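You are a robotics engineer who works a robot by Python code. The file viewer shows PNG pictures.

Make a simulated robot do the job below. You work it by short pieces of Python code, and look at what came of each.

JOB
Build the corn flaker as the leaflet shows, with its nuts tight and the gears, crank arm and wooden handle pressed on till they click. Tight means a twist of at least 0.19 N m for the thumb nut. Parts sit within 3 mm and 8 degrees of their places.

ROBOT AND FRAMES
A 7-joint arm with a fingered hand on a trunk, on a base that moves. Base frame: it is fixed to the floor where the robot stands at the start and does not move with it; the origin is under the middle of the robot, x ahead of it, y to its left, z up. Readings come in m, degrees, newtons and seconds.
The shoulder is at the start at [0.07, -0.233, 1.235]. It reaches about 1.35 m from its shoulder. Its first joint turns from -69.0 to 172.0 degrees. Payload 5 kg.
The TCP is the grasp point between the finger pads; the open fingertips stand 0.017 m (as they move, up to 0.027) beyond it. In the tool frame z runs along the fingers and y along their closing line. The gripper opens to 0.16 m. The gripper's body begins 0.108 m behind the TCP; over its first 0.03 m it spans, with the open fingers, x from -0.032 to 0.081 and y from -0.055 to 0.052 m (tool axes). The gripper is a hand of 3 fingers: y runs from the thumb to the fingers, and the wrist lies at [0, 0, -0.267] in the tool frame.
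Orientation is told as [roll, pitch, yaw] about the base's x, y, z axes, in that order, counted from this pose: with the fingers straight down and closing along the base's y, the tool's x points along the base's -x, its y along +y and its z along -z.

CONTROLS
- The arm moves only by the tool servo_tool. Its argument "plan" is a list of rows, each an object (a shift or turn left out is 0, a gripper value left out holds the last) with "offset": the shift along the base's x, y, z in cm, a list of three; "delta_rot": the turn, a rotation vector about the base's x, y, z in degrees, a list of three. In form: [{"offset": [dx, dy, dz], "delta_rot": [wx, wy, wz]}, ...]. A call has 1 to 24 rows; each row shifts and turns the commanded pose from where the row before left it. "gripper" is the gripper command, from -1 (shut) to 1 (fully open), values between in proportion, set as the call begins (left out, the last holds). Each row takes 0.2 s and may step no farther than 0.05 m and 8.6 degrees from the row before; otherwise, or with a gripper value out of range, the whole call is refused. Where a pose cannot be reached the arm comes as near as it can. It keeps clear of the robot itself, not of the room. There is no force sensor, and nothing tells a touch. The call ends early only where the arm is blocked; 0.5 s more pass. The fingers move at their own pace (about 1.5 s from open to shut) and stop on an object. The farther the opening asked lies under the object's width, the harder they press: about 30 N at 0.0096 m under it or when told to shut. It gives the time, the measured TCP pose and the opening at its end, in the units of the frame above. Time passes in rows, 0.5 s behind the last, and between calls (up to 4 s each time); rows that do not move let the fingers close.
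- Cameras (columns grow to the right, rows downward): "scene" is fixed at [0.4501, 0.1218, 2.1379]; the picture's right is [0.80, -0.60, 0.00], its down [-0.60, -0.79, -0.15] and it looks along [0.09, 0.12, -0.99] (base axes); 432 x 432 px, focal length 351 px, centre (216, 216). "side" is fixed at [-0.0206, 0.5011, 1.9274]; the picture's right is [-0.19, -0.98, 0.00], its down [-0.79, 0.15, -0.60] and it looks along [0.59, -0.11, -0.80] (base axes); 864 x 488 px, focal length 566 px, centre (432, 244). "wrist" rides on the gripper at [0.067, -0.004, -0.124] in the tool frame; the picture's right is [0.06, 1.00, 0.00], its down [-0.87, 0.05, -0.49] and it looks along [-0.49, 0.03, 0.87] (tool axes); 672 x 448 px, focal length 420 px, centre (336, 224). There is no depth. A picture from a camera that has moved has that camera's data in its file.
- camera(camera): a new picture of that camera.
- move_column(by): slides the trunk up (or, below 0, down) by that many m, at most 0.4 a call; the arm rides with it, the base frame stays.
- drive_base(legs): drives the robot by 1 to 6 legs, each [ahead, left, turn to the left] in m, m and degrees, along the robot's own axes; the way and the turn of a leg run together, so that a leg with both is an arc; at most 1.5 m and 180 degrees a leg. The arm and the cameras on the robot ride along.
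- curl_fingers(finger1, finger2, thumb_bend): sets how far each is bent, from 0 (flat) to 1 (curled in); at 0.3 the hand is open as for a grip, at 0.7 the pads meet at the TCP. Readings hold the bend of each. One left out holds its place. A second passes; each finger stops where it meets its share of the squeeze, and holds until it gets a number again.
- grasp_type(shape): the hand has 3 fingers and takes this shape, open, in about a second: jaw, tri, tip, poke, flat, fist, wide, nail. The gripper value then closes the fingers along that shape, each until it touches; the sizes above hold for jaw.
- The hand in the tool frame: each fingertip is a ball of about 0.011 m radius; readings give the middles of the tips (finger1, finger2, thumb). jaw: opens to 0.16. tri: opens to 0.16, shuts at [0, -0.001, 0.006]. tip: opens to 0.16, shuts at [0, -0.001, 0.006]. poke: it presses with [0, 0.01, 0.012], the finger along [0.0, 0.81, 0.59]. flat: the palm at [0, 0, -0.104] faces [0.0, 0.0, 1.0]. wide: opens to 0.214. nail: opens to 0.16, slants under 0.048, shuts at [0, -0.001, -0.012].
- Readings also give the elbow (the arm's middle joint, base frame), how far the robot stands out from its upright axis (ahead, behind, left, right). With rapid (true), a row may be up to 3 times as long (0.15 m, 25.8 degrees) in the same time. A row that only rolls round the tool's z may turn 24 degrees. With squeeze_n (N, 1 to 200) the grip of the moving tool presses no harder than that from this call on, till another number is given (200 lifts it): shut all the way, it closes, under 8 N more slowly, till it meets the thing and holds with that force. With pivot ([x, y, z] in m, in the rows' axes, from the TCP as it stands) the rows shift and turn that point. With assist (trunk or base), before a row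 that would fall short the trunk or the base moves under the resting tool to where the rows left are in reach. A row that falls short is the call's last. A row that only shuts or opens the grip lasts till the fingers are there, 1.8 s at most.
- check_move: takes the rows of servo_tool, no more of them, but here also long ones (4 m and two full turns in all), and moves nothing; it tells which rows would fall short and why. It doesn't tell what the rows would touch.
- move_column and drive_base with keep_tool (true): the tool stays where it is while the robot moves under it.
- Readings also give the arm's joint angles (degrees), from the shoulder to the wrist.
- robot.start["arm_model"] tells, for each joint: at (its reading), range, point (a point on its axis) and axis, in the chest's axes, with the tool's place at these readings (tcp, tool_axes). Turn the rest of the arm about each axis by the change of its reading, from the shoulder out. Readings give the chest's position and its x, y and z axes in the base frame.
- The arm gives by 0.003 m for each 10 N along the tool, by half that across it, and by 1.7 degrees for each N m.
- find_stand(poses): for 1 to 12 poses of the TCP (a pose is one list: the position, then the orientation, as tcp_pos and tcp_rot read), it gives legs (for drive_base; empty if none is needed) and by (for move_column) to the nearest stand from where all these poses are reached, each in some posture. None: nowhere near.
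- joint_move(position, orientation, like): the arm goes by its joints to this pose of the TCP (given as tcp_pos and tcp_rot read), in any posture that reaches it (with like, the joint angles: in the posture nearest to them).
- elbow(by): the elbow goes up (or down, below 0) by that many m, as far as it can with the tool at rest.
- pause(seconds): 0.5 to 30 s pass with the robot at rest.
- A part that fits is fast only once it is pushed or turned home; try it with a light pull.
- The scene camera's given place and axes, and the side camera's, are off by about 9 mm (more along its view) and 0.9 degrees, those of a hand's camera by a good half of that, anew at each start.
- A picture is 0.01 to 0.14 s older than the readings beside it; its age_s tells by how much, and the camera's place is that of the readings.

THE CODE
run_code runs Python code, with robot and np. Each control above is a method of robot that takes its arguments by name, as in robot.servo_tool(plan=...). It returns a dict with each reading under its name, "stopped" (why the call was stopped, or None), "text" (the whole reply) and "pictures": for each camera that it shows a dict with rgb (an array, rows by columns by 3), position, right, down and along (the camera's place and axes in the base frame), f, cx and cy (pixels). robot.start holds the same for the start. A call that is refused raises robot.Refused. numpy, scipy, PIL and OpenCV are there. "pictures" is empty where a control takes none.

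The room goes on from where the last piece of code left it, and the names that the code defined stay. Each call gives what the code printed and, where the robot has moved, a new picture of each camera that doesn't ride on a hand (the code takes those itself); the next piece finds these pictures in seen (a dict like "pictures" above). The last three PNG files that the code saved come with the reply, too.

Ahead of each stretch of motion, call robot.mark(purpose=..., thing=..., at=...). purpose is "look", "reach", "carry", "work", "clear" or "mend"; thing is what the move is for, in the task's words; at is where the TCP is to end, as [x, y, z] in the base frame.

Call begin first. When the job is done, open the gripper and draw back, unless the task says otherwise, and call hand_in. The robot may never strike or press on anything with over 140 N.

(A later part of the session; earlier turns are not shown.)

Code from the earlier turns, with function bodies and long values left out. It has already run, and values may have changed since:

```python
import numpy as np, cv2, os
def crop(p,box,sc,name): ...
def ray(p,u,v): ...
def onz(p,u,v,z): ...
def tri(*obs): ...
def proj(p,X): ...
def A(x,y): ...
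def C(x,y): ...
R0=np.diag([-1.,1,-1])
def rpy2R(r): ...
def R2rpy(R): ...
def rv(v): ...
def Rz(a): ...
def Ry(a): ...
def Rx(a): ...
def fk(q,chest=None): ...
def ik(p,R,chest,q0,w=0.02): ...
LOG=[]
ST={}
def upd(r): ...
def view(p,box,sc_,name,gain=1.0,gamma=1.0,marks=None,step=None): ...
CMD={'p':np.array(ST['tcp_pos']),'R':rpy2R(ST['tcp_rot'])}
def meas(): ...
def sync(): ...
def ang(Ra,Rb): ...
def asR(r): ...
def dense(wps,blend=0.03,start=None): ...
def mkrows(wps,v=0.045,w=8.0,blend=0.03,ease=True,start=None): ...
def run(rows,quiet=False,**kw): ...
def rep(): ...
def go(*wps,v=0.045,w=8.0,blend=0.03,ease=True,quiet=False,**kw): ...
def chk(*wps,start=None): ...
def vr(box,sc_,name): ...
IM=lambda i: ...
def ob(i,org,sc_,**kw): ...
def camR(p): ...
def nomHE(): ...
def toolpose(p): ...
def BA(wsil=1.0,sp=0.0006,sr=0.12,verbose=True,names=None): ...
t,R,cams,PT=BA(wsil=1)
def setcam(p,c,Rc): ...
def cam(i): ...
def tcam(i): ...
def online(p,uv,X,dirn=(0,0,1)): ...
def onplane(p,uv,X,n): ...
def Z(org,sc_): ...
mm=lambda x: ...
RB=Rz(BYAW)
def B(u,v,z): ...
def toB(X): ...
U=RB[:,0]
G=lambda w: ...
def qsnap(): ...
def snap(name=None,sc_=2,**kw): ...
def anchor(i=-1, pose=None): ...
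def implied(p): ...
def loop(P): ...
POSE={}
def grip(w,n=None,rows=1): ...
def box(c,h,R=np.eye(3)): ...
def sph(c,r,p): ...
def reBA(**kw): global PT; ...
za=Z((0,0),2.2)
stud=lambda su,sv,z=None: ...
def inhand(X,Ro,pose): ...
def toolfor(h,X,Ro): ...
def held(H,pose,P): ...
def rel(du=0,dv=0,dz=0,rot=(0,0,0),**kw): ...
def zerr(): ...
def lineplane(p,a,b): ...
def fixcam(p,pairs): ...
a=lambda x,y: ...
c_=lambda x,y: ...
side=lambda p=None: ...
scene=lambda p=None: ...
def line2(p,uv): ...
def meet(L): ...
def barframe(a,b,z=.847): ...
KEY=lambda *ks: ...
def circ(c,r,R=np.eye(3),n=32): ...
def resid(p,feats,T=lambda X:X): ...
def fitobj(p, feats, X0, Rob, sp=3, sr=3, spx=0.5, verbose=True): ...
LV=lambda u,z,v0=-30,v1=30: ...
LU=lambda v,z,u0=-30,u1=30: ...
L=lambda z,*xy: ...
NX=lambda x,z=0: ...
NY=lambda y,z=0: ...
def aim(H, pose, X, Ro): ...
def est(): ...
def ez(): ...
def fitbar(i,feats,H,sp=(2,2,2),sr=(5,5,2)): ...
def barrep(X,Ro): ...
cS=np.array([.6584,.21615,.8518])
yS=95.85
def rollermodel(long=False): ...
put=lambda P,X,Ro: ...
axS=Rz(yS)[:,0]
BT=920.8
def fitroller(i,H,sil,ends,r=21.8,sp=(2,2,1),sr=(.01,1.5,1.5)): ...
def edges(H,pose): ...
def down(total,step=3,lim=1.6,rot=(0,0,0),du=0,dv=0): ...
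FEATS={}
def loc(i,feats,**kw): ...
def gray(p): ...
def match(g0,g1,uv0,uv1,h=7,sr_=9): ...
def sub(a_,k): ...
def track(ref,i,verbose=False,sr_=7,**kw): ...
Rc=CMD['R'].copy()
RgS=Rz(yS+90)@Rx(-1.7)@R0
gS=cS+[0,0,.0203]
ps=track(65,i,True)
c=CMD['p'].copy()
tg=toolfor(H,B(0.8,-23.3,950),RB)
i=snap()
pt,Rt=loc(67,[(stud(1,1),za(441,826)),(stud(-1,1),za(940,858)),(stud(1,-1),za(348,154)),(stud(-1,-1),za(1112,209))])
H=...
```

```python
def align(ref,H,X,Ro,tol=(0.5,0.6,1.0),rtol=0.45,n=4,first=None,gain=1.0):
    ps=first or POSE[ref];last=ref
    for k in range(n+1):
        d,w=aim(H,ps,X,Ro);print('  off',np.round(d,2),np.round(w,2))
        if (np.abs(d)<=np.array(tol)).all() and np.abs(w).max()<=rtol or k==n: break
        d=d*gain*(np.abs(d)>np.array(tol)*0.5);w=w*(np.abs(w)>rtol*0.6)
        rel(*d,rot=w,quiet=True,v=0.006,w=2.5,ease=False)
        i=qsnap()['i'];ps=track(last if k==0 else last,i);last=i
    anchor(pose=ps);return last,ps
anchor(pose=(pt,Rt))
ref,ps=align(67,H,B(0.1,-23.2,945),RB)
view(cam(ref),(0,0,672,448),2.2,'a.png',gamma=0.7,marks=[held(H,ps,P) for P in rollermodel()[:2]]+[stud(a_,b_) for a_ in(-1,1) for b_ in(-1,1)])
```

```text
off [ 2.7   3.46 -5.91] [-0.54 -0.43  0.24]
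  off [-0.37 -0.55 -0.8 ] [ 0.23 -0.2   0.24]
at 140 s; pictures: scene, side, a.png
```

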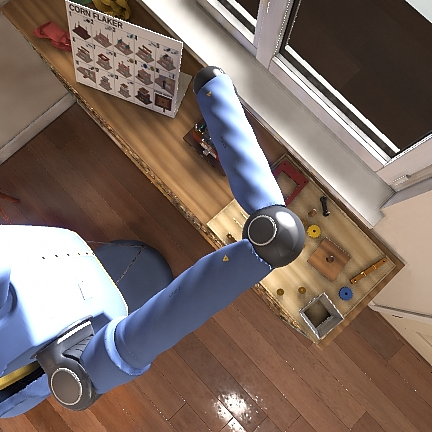

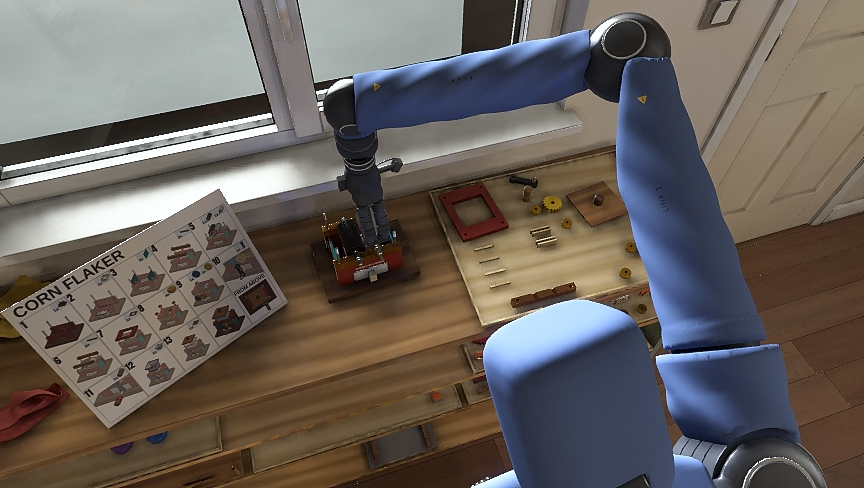

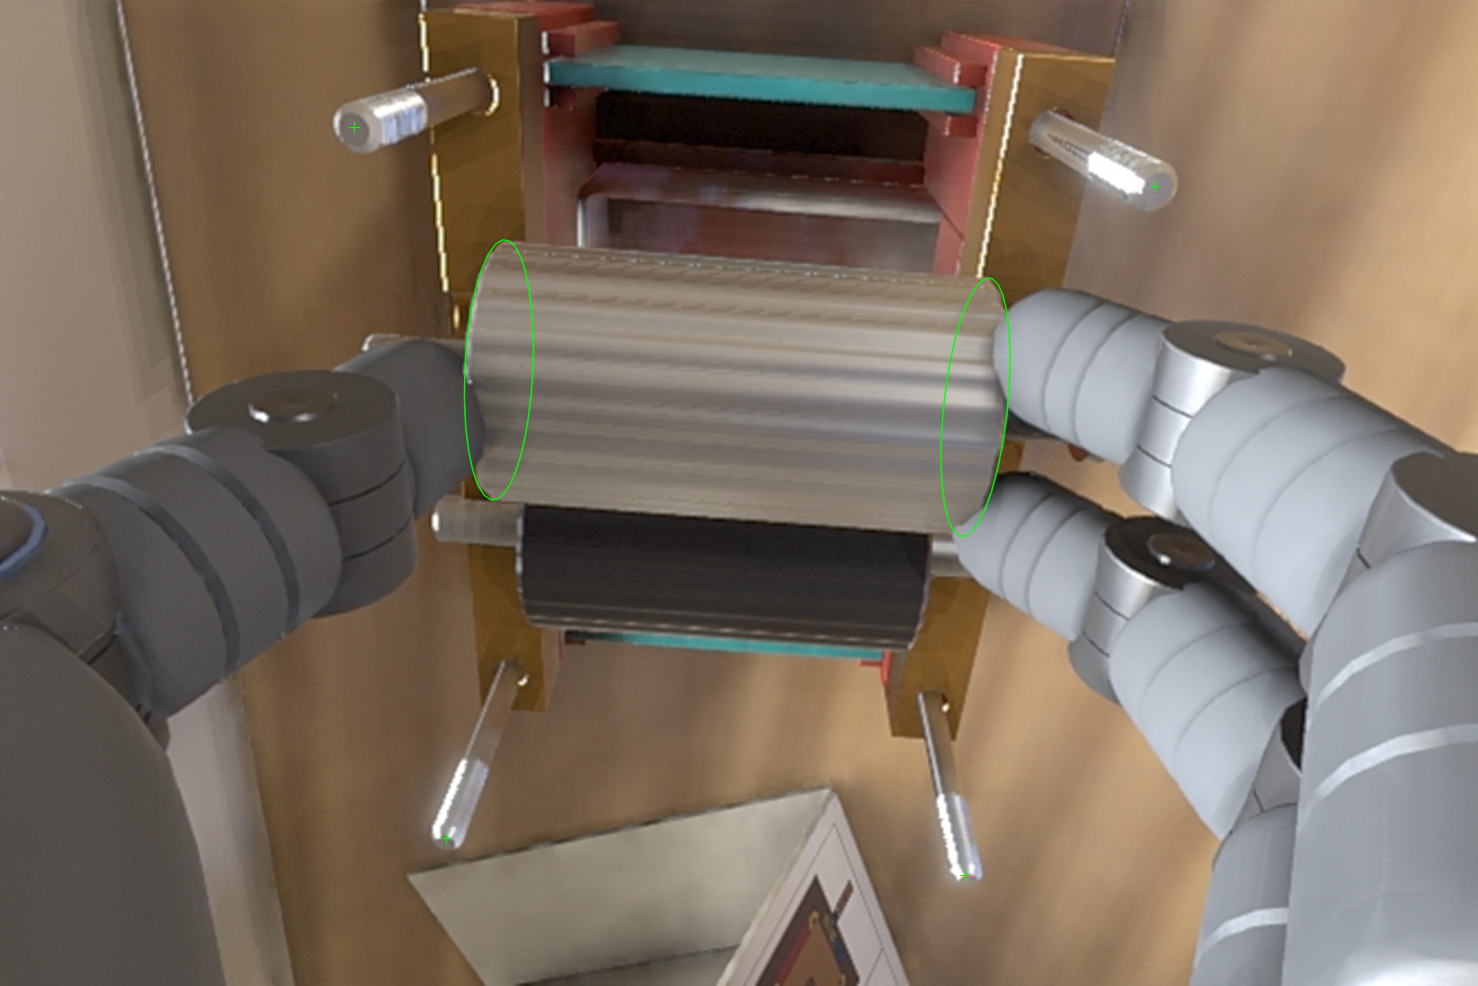

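```python
def sink(ref,H,steps,X=None,lim=1.5,gain=0.7):
    ps=POSE[ref];z0=ps[0][2];tot=0
    for st in steps:
        d=np.zeros(3)
        if X is not None:
            d=(X-(ps[0]+ps[1]@H[0]))@RB*1000*gain
        rel(d[0],d[1],-st,quiet=True,v=0.008 if st<15 else 0.015,ease=st>12);tot+=st
        i=qsnap()['i'];ps=track(ref,i);ref=i;lag=(ps[0][2]-z0)*1000+tot
        print('  sunk',tot,'lag',round(lag,1),'at',toB(ps[0]+ps[1]@H[0]),'n',len(FEATS[i]))
        if lag>lim: return ref,ps,False
    return ref,ps,True
ref,ps,ok=sink(ref,H,[7,11,6.5],X=B(0,-23.2,0))
view(cam(ref),(0,0,672,448),2.2,'a.png',gamma=0.7,marks=[held(H,ps,P) for P in rollermodel()[:2]]+[stud(a_,b_) for a_ in(-1,1) for b_ in(-1,1)])
```

```text
sunk 7 lag -0.4 at [  0.  -22.6 938.4] n 4
  sunk 18 lag -1.0 at [ -0.1 -22.6 926.8] n 4
  sunk 24.5 lag 0.4 at [ -0.4 -22.8 921.7] n 3
at 143 s; pictures: scene, side, a.png
```

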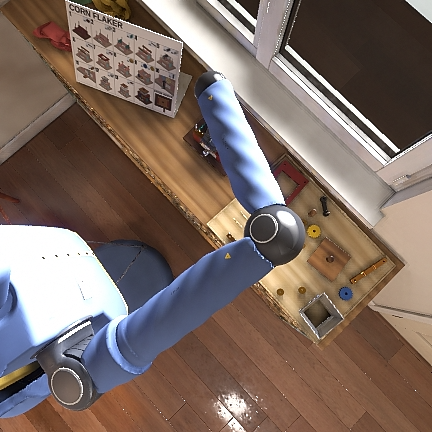

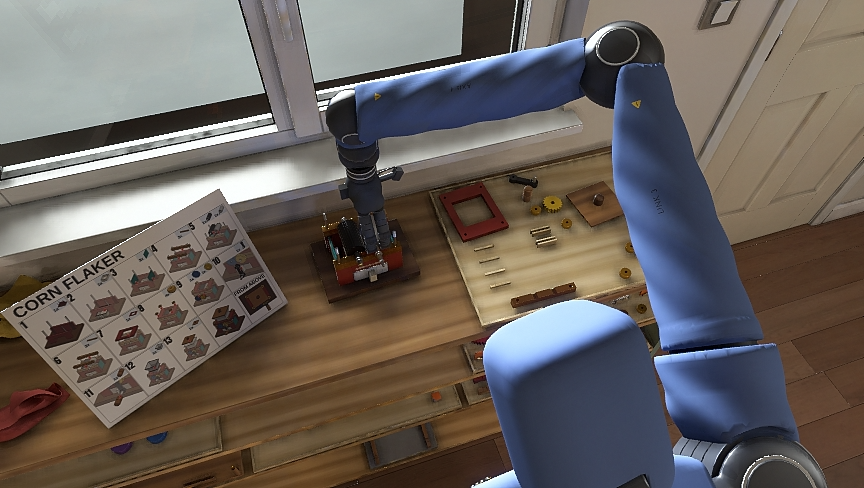

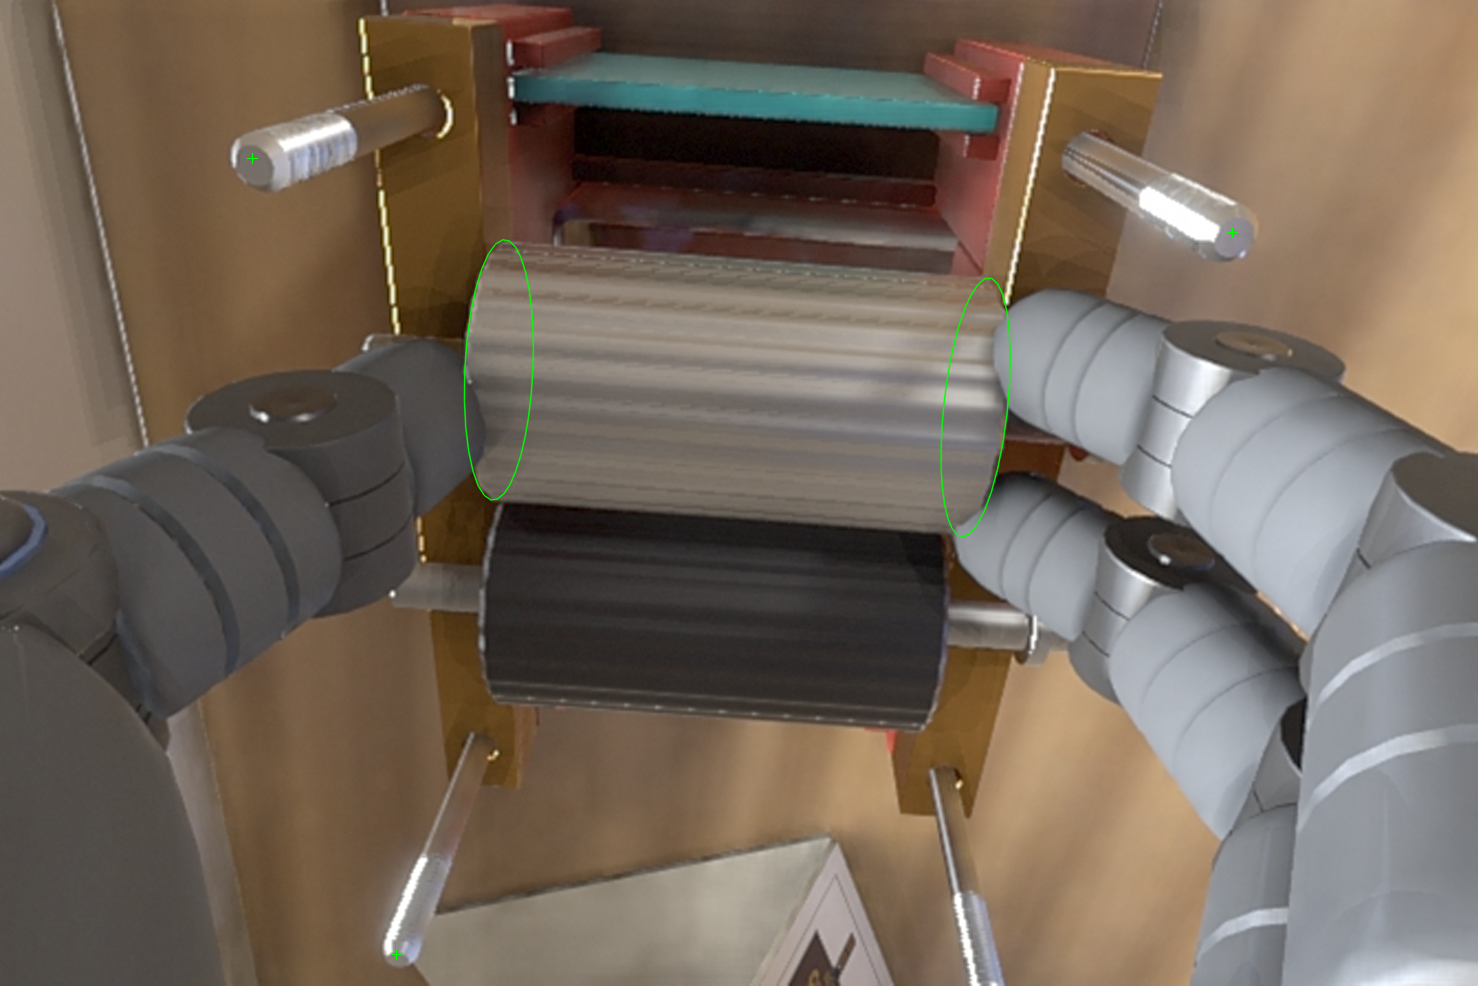

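```python
robot.mark(purpose='clear',thing='silver roller',at=B(0,-23,1010).tolist())
grip(.088)
i=snap();anchor(i)
cF,yF=barframe(PT['barF_r'],PT['barF_l']);print(cF,yF)
PC=np.mean(KEY('plNR','plNL','plFR','plFL'),0);PC[2]=0;PY=11.05;RP=Rz(PY)
def PL(a_,b_,z): return PC+RP@np.array([a_,b_,z])/1000
gF=cF.copy();gF[2]=.847;RgF=Rz(yF+90)@R0
Rtilt=RP@Ry(-63)@Rz(180)@R0
chk((CMD['p']+[0,0,.07],CMD['R']),(gF+[0,0,.1],RgF),(gF,RgF),(gF+[0,0,.06],RgF),(PL(-58,0,900),Rtilt),(PL(-58,0,855),Rtilt))
c=CMD['p'].copy();Rc=CMD['R'].copy()
go((c+[0,0,.055],Rc),(c+[-.02,-.04,.07],Rc),quiet=True,ease=False,blend=0.015)
robot.mark(purpose='reach',thing='bearing bar',at=gF.tolist())
go((gF+[0.03,.08,.11],Rz(-20)@RgF),(gF+[0,0,.032],RgF),gripper=1)
i=snap()
view(cam(i),(0,0,672,448),2.2,'a.png',gamma=0.8,marks=KEY('barF_l','barF_r','nutD'))
```

```text
t 144.1 tcp [0.7747 0.4888 0.9401] [-1.9, 0.5, 100.0] err mm [-1.7  0.5 -1.3] deg [-0.37 -0.06 -0.22] w 0.0879 q [112.8, 4.2, -114.9, 90.0, -66.8, 20.5, -14.5]
tips [[15.3, 56.0, 5.6], [-14.3, 54.5, 5.9], [0.0, -55.6, 4.9]] [0.48, 0.48, 0.48]
snap 72 pose [775.9 488.6 940.9] [-1.94  0.44 99.99] vs cmd [-0.5  0.3 -0.4] [-0.3  -0.1  -0.23]
[0.592  0.1282 0.847 ] 95.87569387691228
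every row is in reach
fingertips at the last pose, as now bent (base frame): [[0.829, 0.162, 0.866], [0.816, 0.16, 0.839], [0.8, 0.271, 0.853]]
t 148.4 tcp [0.593  0.1304 0.8793] [-0.1, -0.1, -173.8] err mm [1.  2.2 0.3] deg [0.09 0.11 0.32] w 0.1601 q [117.4, 42.6, -125.2, 128.7, -65.6, 5.7, -104.9]
snap 73 pose [593.9 130.9 879.6] [  -0.11   -0.09 -173.81] vs cmd [2.  2.7 0.6] [0.1  0.1  0.32]
at 148 s; pictures: scene, side, a.png
```

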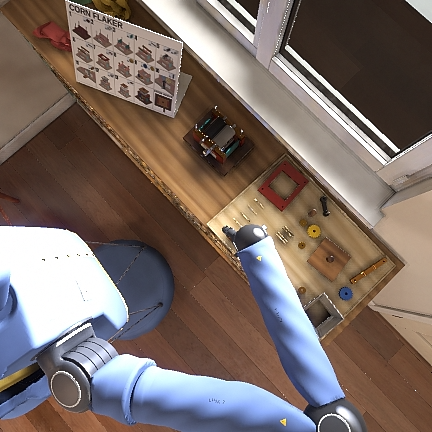

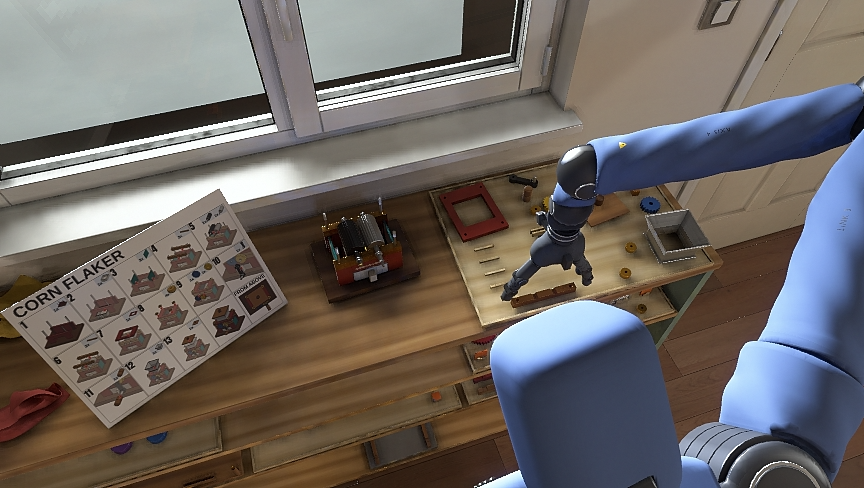

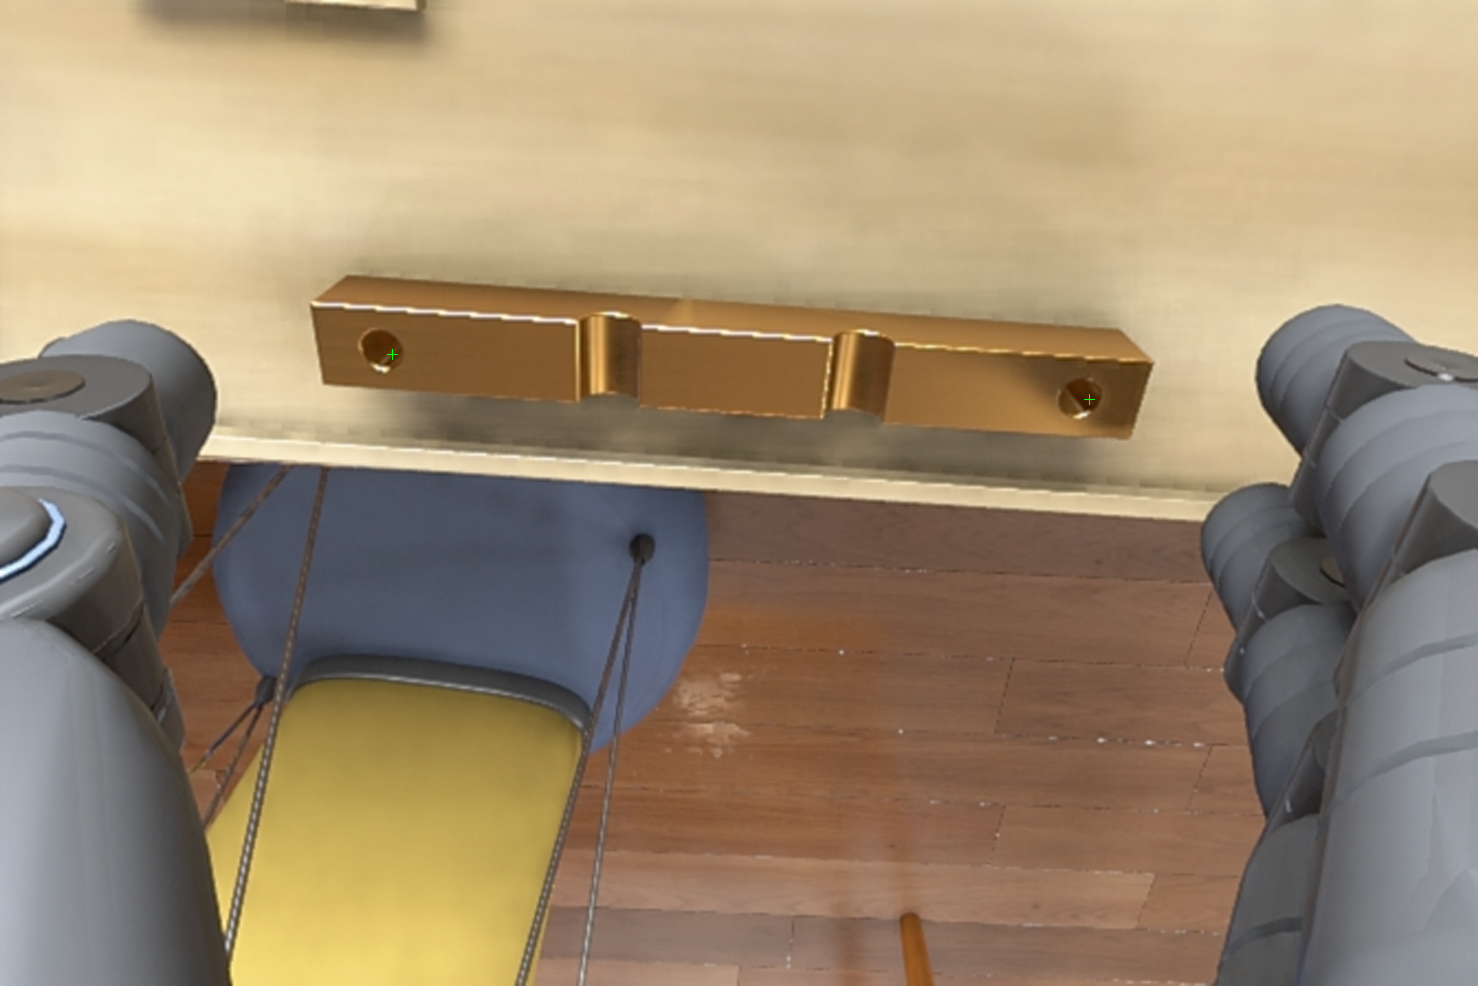

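```python
pt,Rt=loc(73,[(PT['barF_l'],za(382,350)),(PT['barF_r'],za(1080,397))],sp=1.5)
anchor(pose=(pt,Rt))
go((gF+[0,0,.022],RgF),(gF,RgF),v=0.012,blend=0.005)
i=qsnap()['i'];ps=track(73,i,True,sp=1.5);print('bar in tool',mm(ps[1].T@(cF-ps[0])))
view(cam(i),(0,0,672,448),2.2,'b.png',gamma=0.8,marks=KEY('barF_l','barF_r'))
```

```text
loc 73 corr [-0.37 -1.86  0.16  0.03  0.    0.1 ] res [ 0.   0.2  0.  -0.2]
t 149.6 tcp [0.5909 0.1268 0.8467] [-0.1, -0.1, -174.4] err mm [-1.1 -1.4 -0.3] deg [ 0.09  0.11 -0.28] w 0.1601 q [114.2, 42.5, -125.9, 128.2, -64.6, 2.5, -104.8]
tracked 2
loc 74 corr [-1.1   0.84 -0.92  0.04  0.    0.08] res [ 0.   0.2 -0.  -0.2]
bar in tool [ 1.4  0.5 -0.2]
at 150 s; pictures: scene, side, b.png
```

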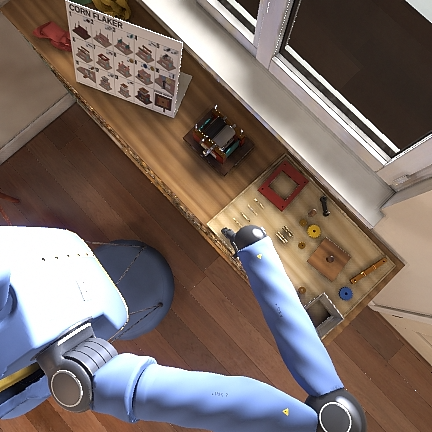

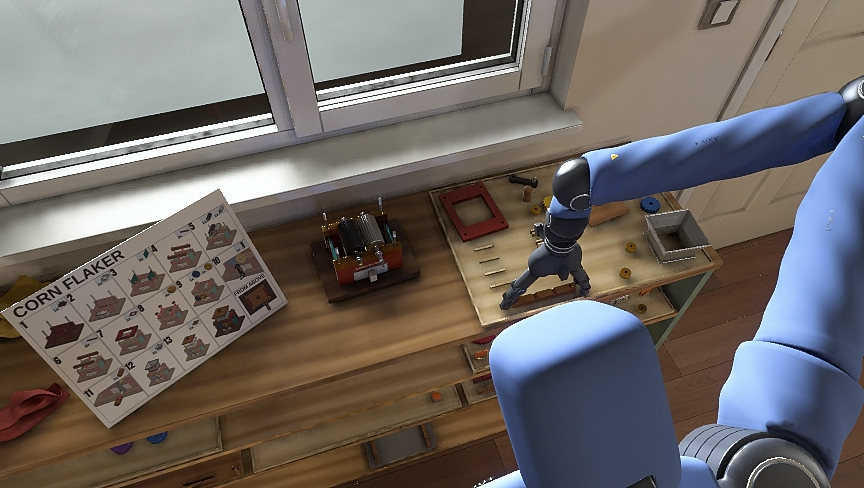

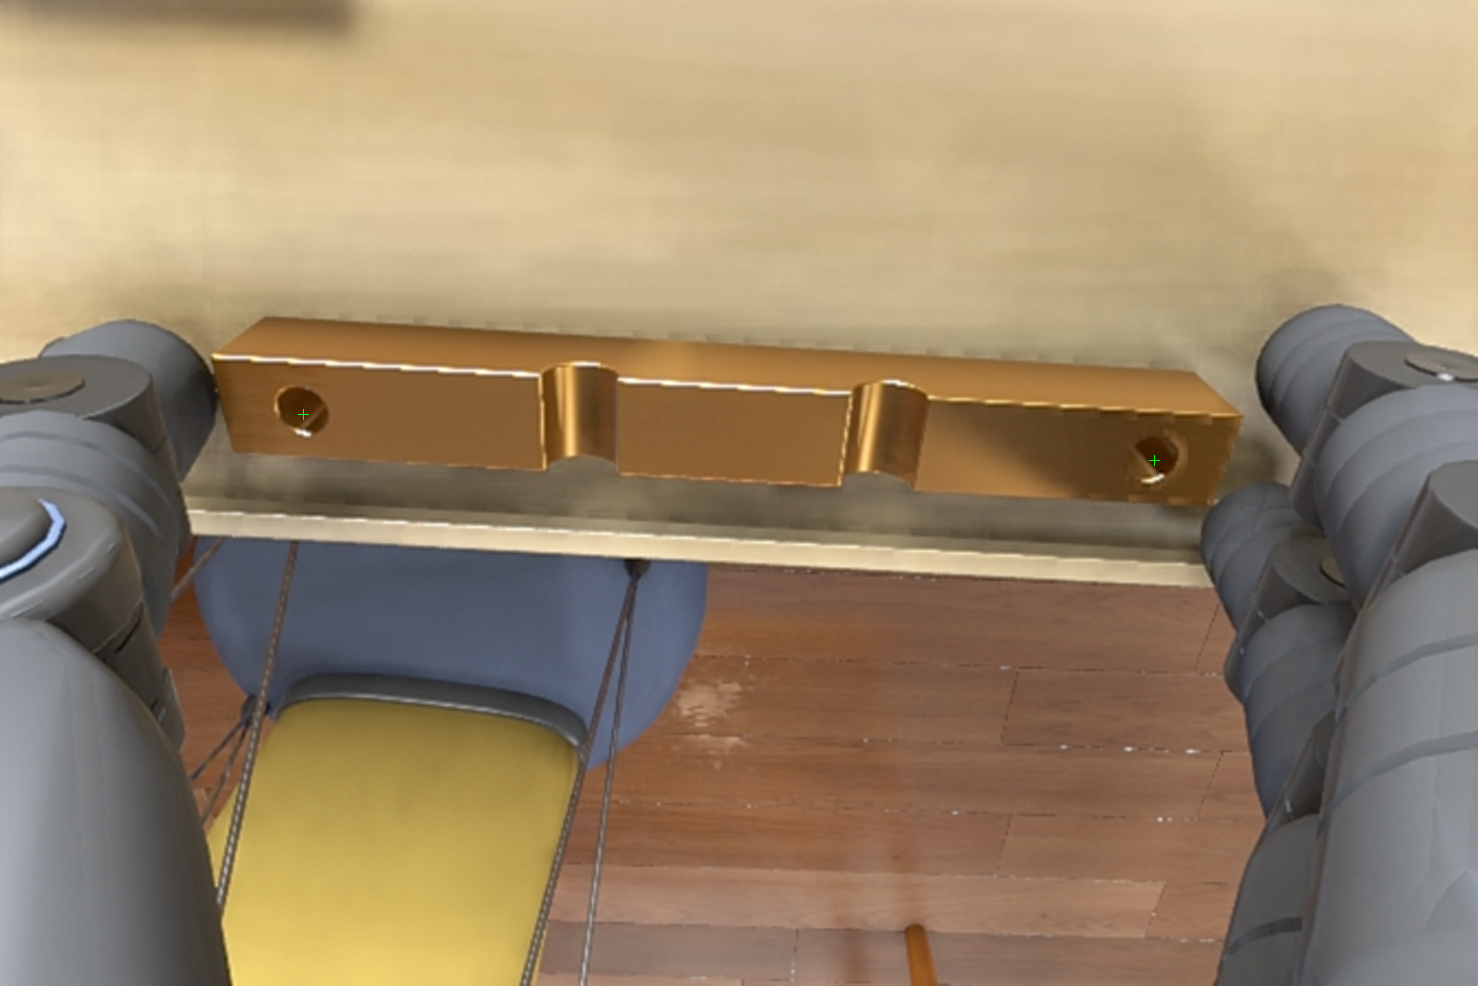

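```python
anchor(pose=ps)
grip(0,25)
robot.mark(purpose='carry',thing='bearing bar',at=PL(-58,0,856).tolist())
go((CMD['p']+[0,0,.02],CMD['R']),v=0.008,ease=False)
i=snap('a.png',2.2,gamma=0.8);print(ST['fingertips'])
```

```text
t 150.7 tcp [0.5909 0.1271 0.8468] [-0.1, -0.1, -174.4] err mm [ 0.4 -1.4  0. ] deg [ 0.03 -0.06 -0.08] w 0.1467 q [114.3, 42.5, -125.9, 128.2, -64.5, 2.5, -104.7]
tips [[15.3, 82.5, 6.9], [-14.9, 76.7, 7.2], [-0.2, -85.0, 6.4]] [0.34, 0.37, 0.33]
t 151.8 tcp [0.5902 0.1266 0.8671] [-0.1, 0.3, -174.4] err mm [-0.3 -1.9  0.3] deg [ 0.07 -0.45 -0.08] w 0.0958 q [115.9, 43.1, -125.0, 129.0, -65.7, 3.8, -104.3]
snap 75 pose [591.5 126.7 866.8] [  -0.06    0.27 -174.43] vs cmd [ 1.  -1.8  0.1] [ 0.02 -0.43 -0.11]
[[0.0153, 0.0566, 0.0072], [-0.0155, 0.0551, 0.0077], [0.0, -0.0589, 0.0063]]
at 152 s; pictures: scene, side, a.png
```

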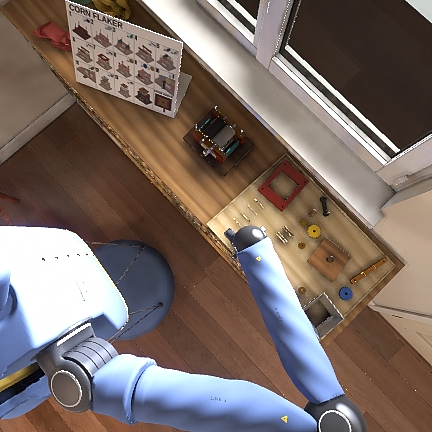

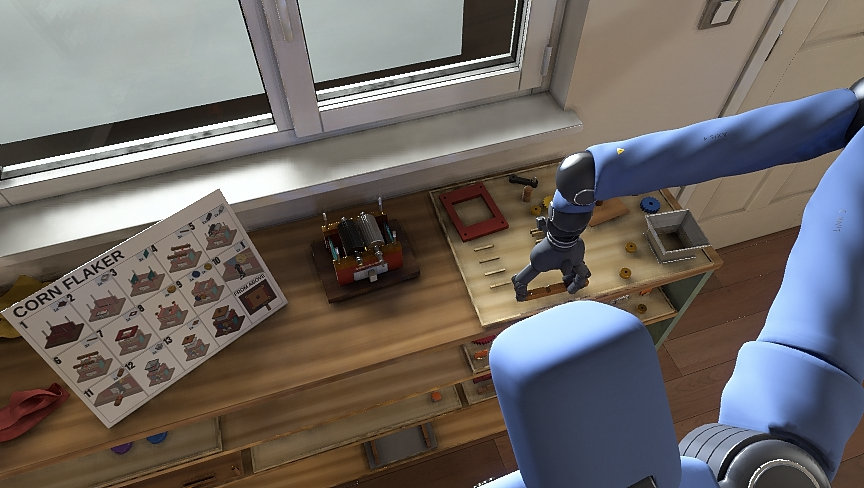

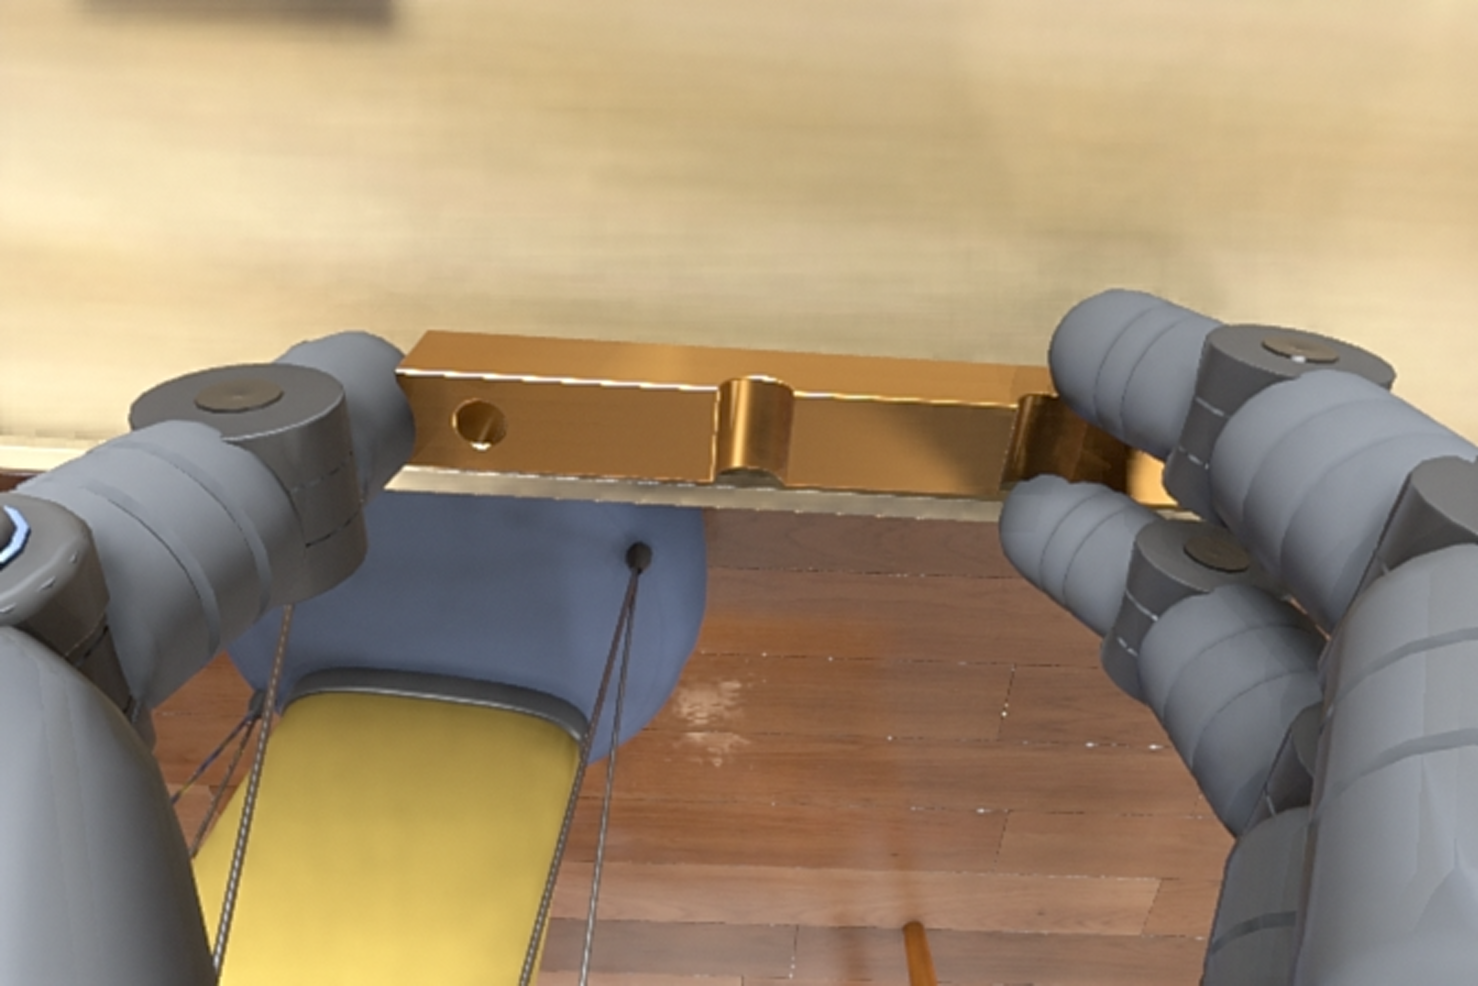

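```python
robot.mark(purpose='mend',thing='bearing bar',at=CMD['p'].tolist())
r=upd(robot.pause(seconds=0.5));rep();print(ST['fingertips'],ST['bend'])
i=snap('a.png',2.2,gamma=0.8)
r=robot.camera(camera='side');view(side(r['pictures']['side']),(490,220,630,320),9,'b.png',gamma=0.7)
```

```text
t 152.3 tcp [0.5919 0.129  0.8671] [0.0, 0.4, -174.4] err mm [1.4 0.5 0.3] deg [-0.02 -0.56 -0.08] w 0.047 q [115.9, 42.9, -124.9, 129.0, -65.8, 3.9, -104.2]
[[0.0141, 0.0313, 0.0038], [-0.0145, 0.0295, 0.0032], [0.0003, -0.0269, 0.0007]] [0.6, 0.61, 0.59]
snap 76 pose [592.1 128.9 866.4] [   0.04    0.33 -174.44] vs cmd [ 1.6  0.3 -0.4] [-0.07 -0.49 -0.11]
at 154 s; pictures: scene, side, a.png, b.png
```

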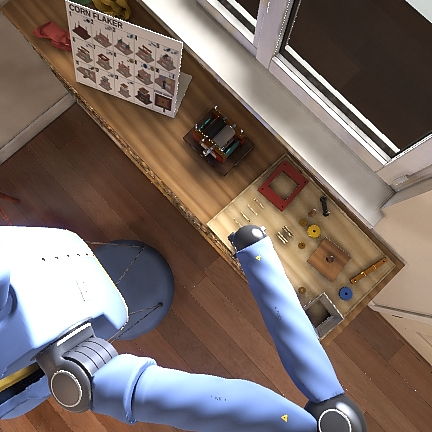

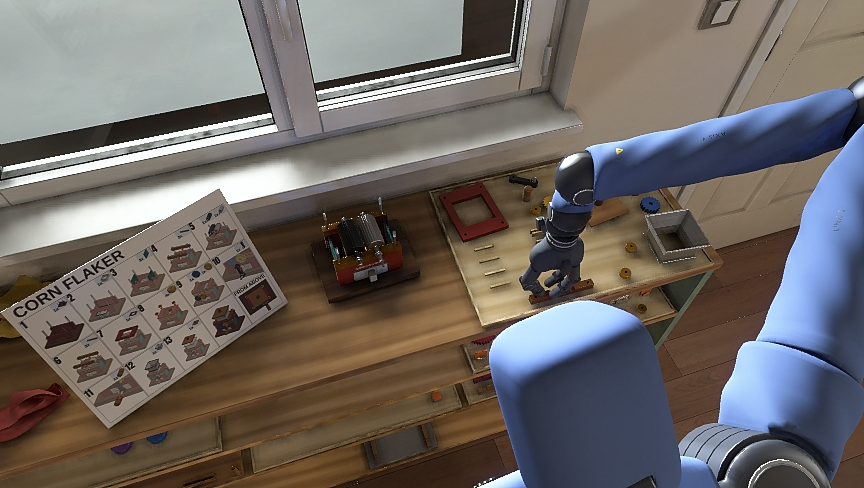

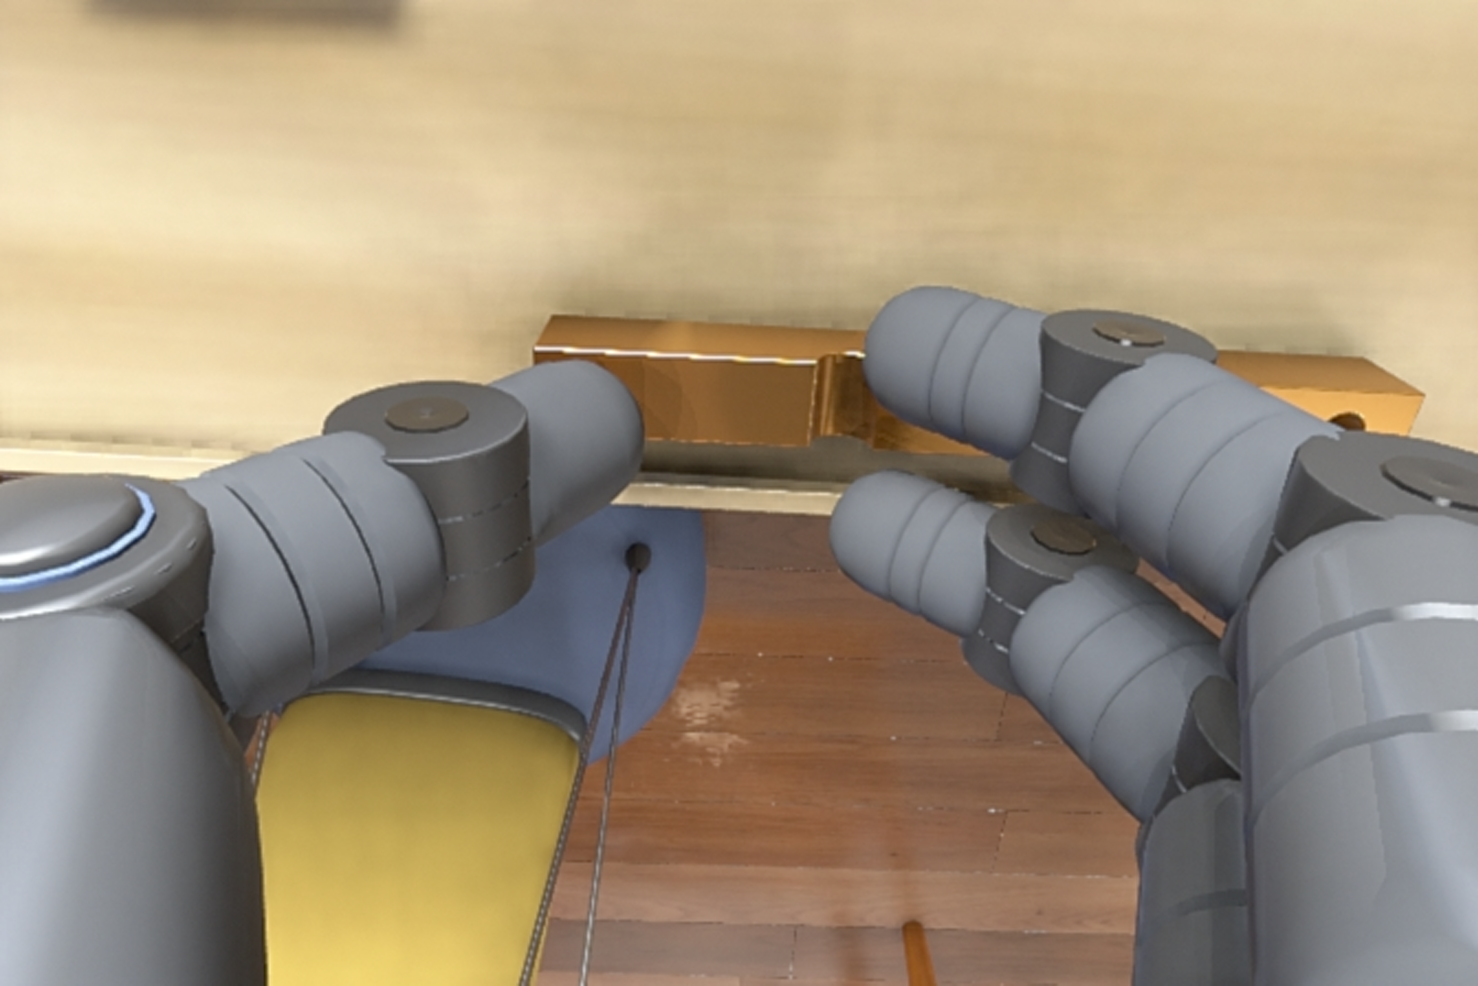

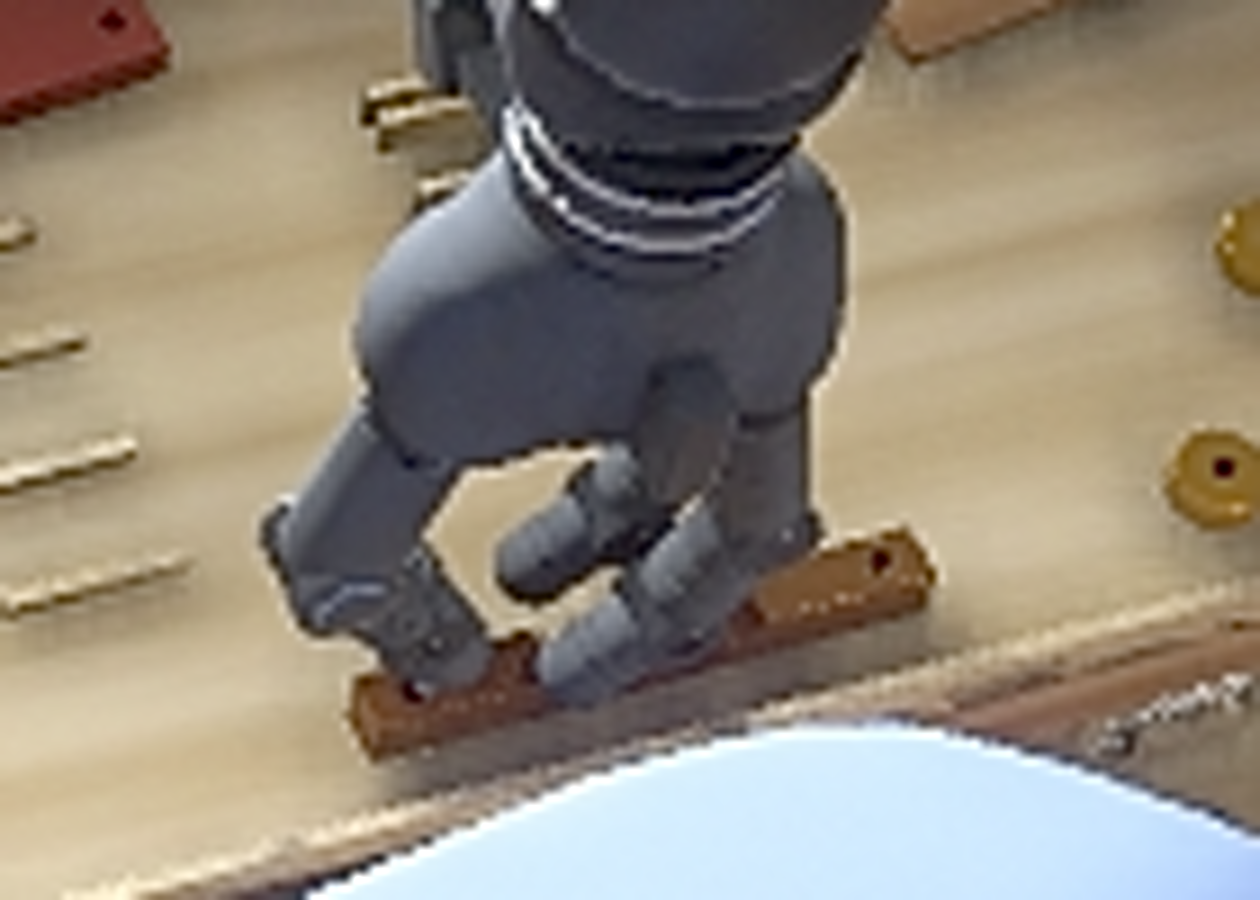

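```python
import inspect
i=snap('w.png',2)
sp_=robot.camera(camera='side')['pictures']['side']; sc_p=robot.camera(camera='scene')['pictures']['scene']
S=side(sp_);C=scene(sc_p)
view(S,(0,0,864,488),2,'s.png');view(C,(0,0,432,432),3,'c.png')
```

```text
snap 77 pose [592.1 128.8 866.6] [   0.04    0.33 -174.44] vs cmd [ 1.6  0.3 -0.2] [-0.07 -0.49 -0.11]
at 154 s; pictures: w.png, s.png, c.png
```

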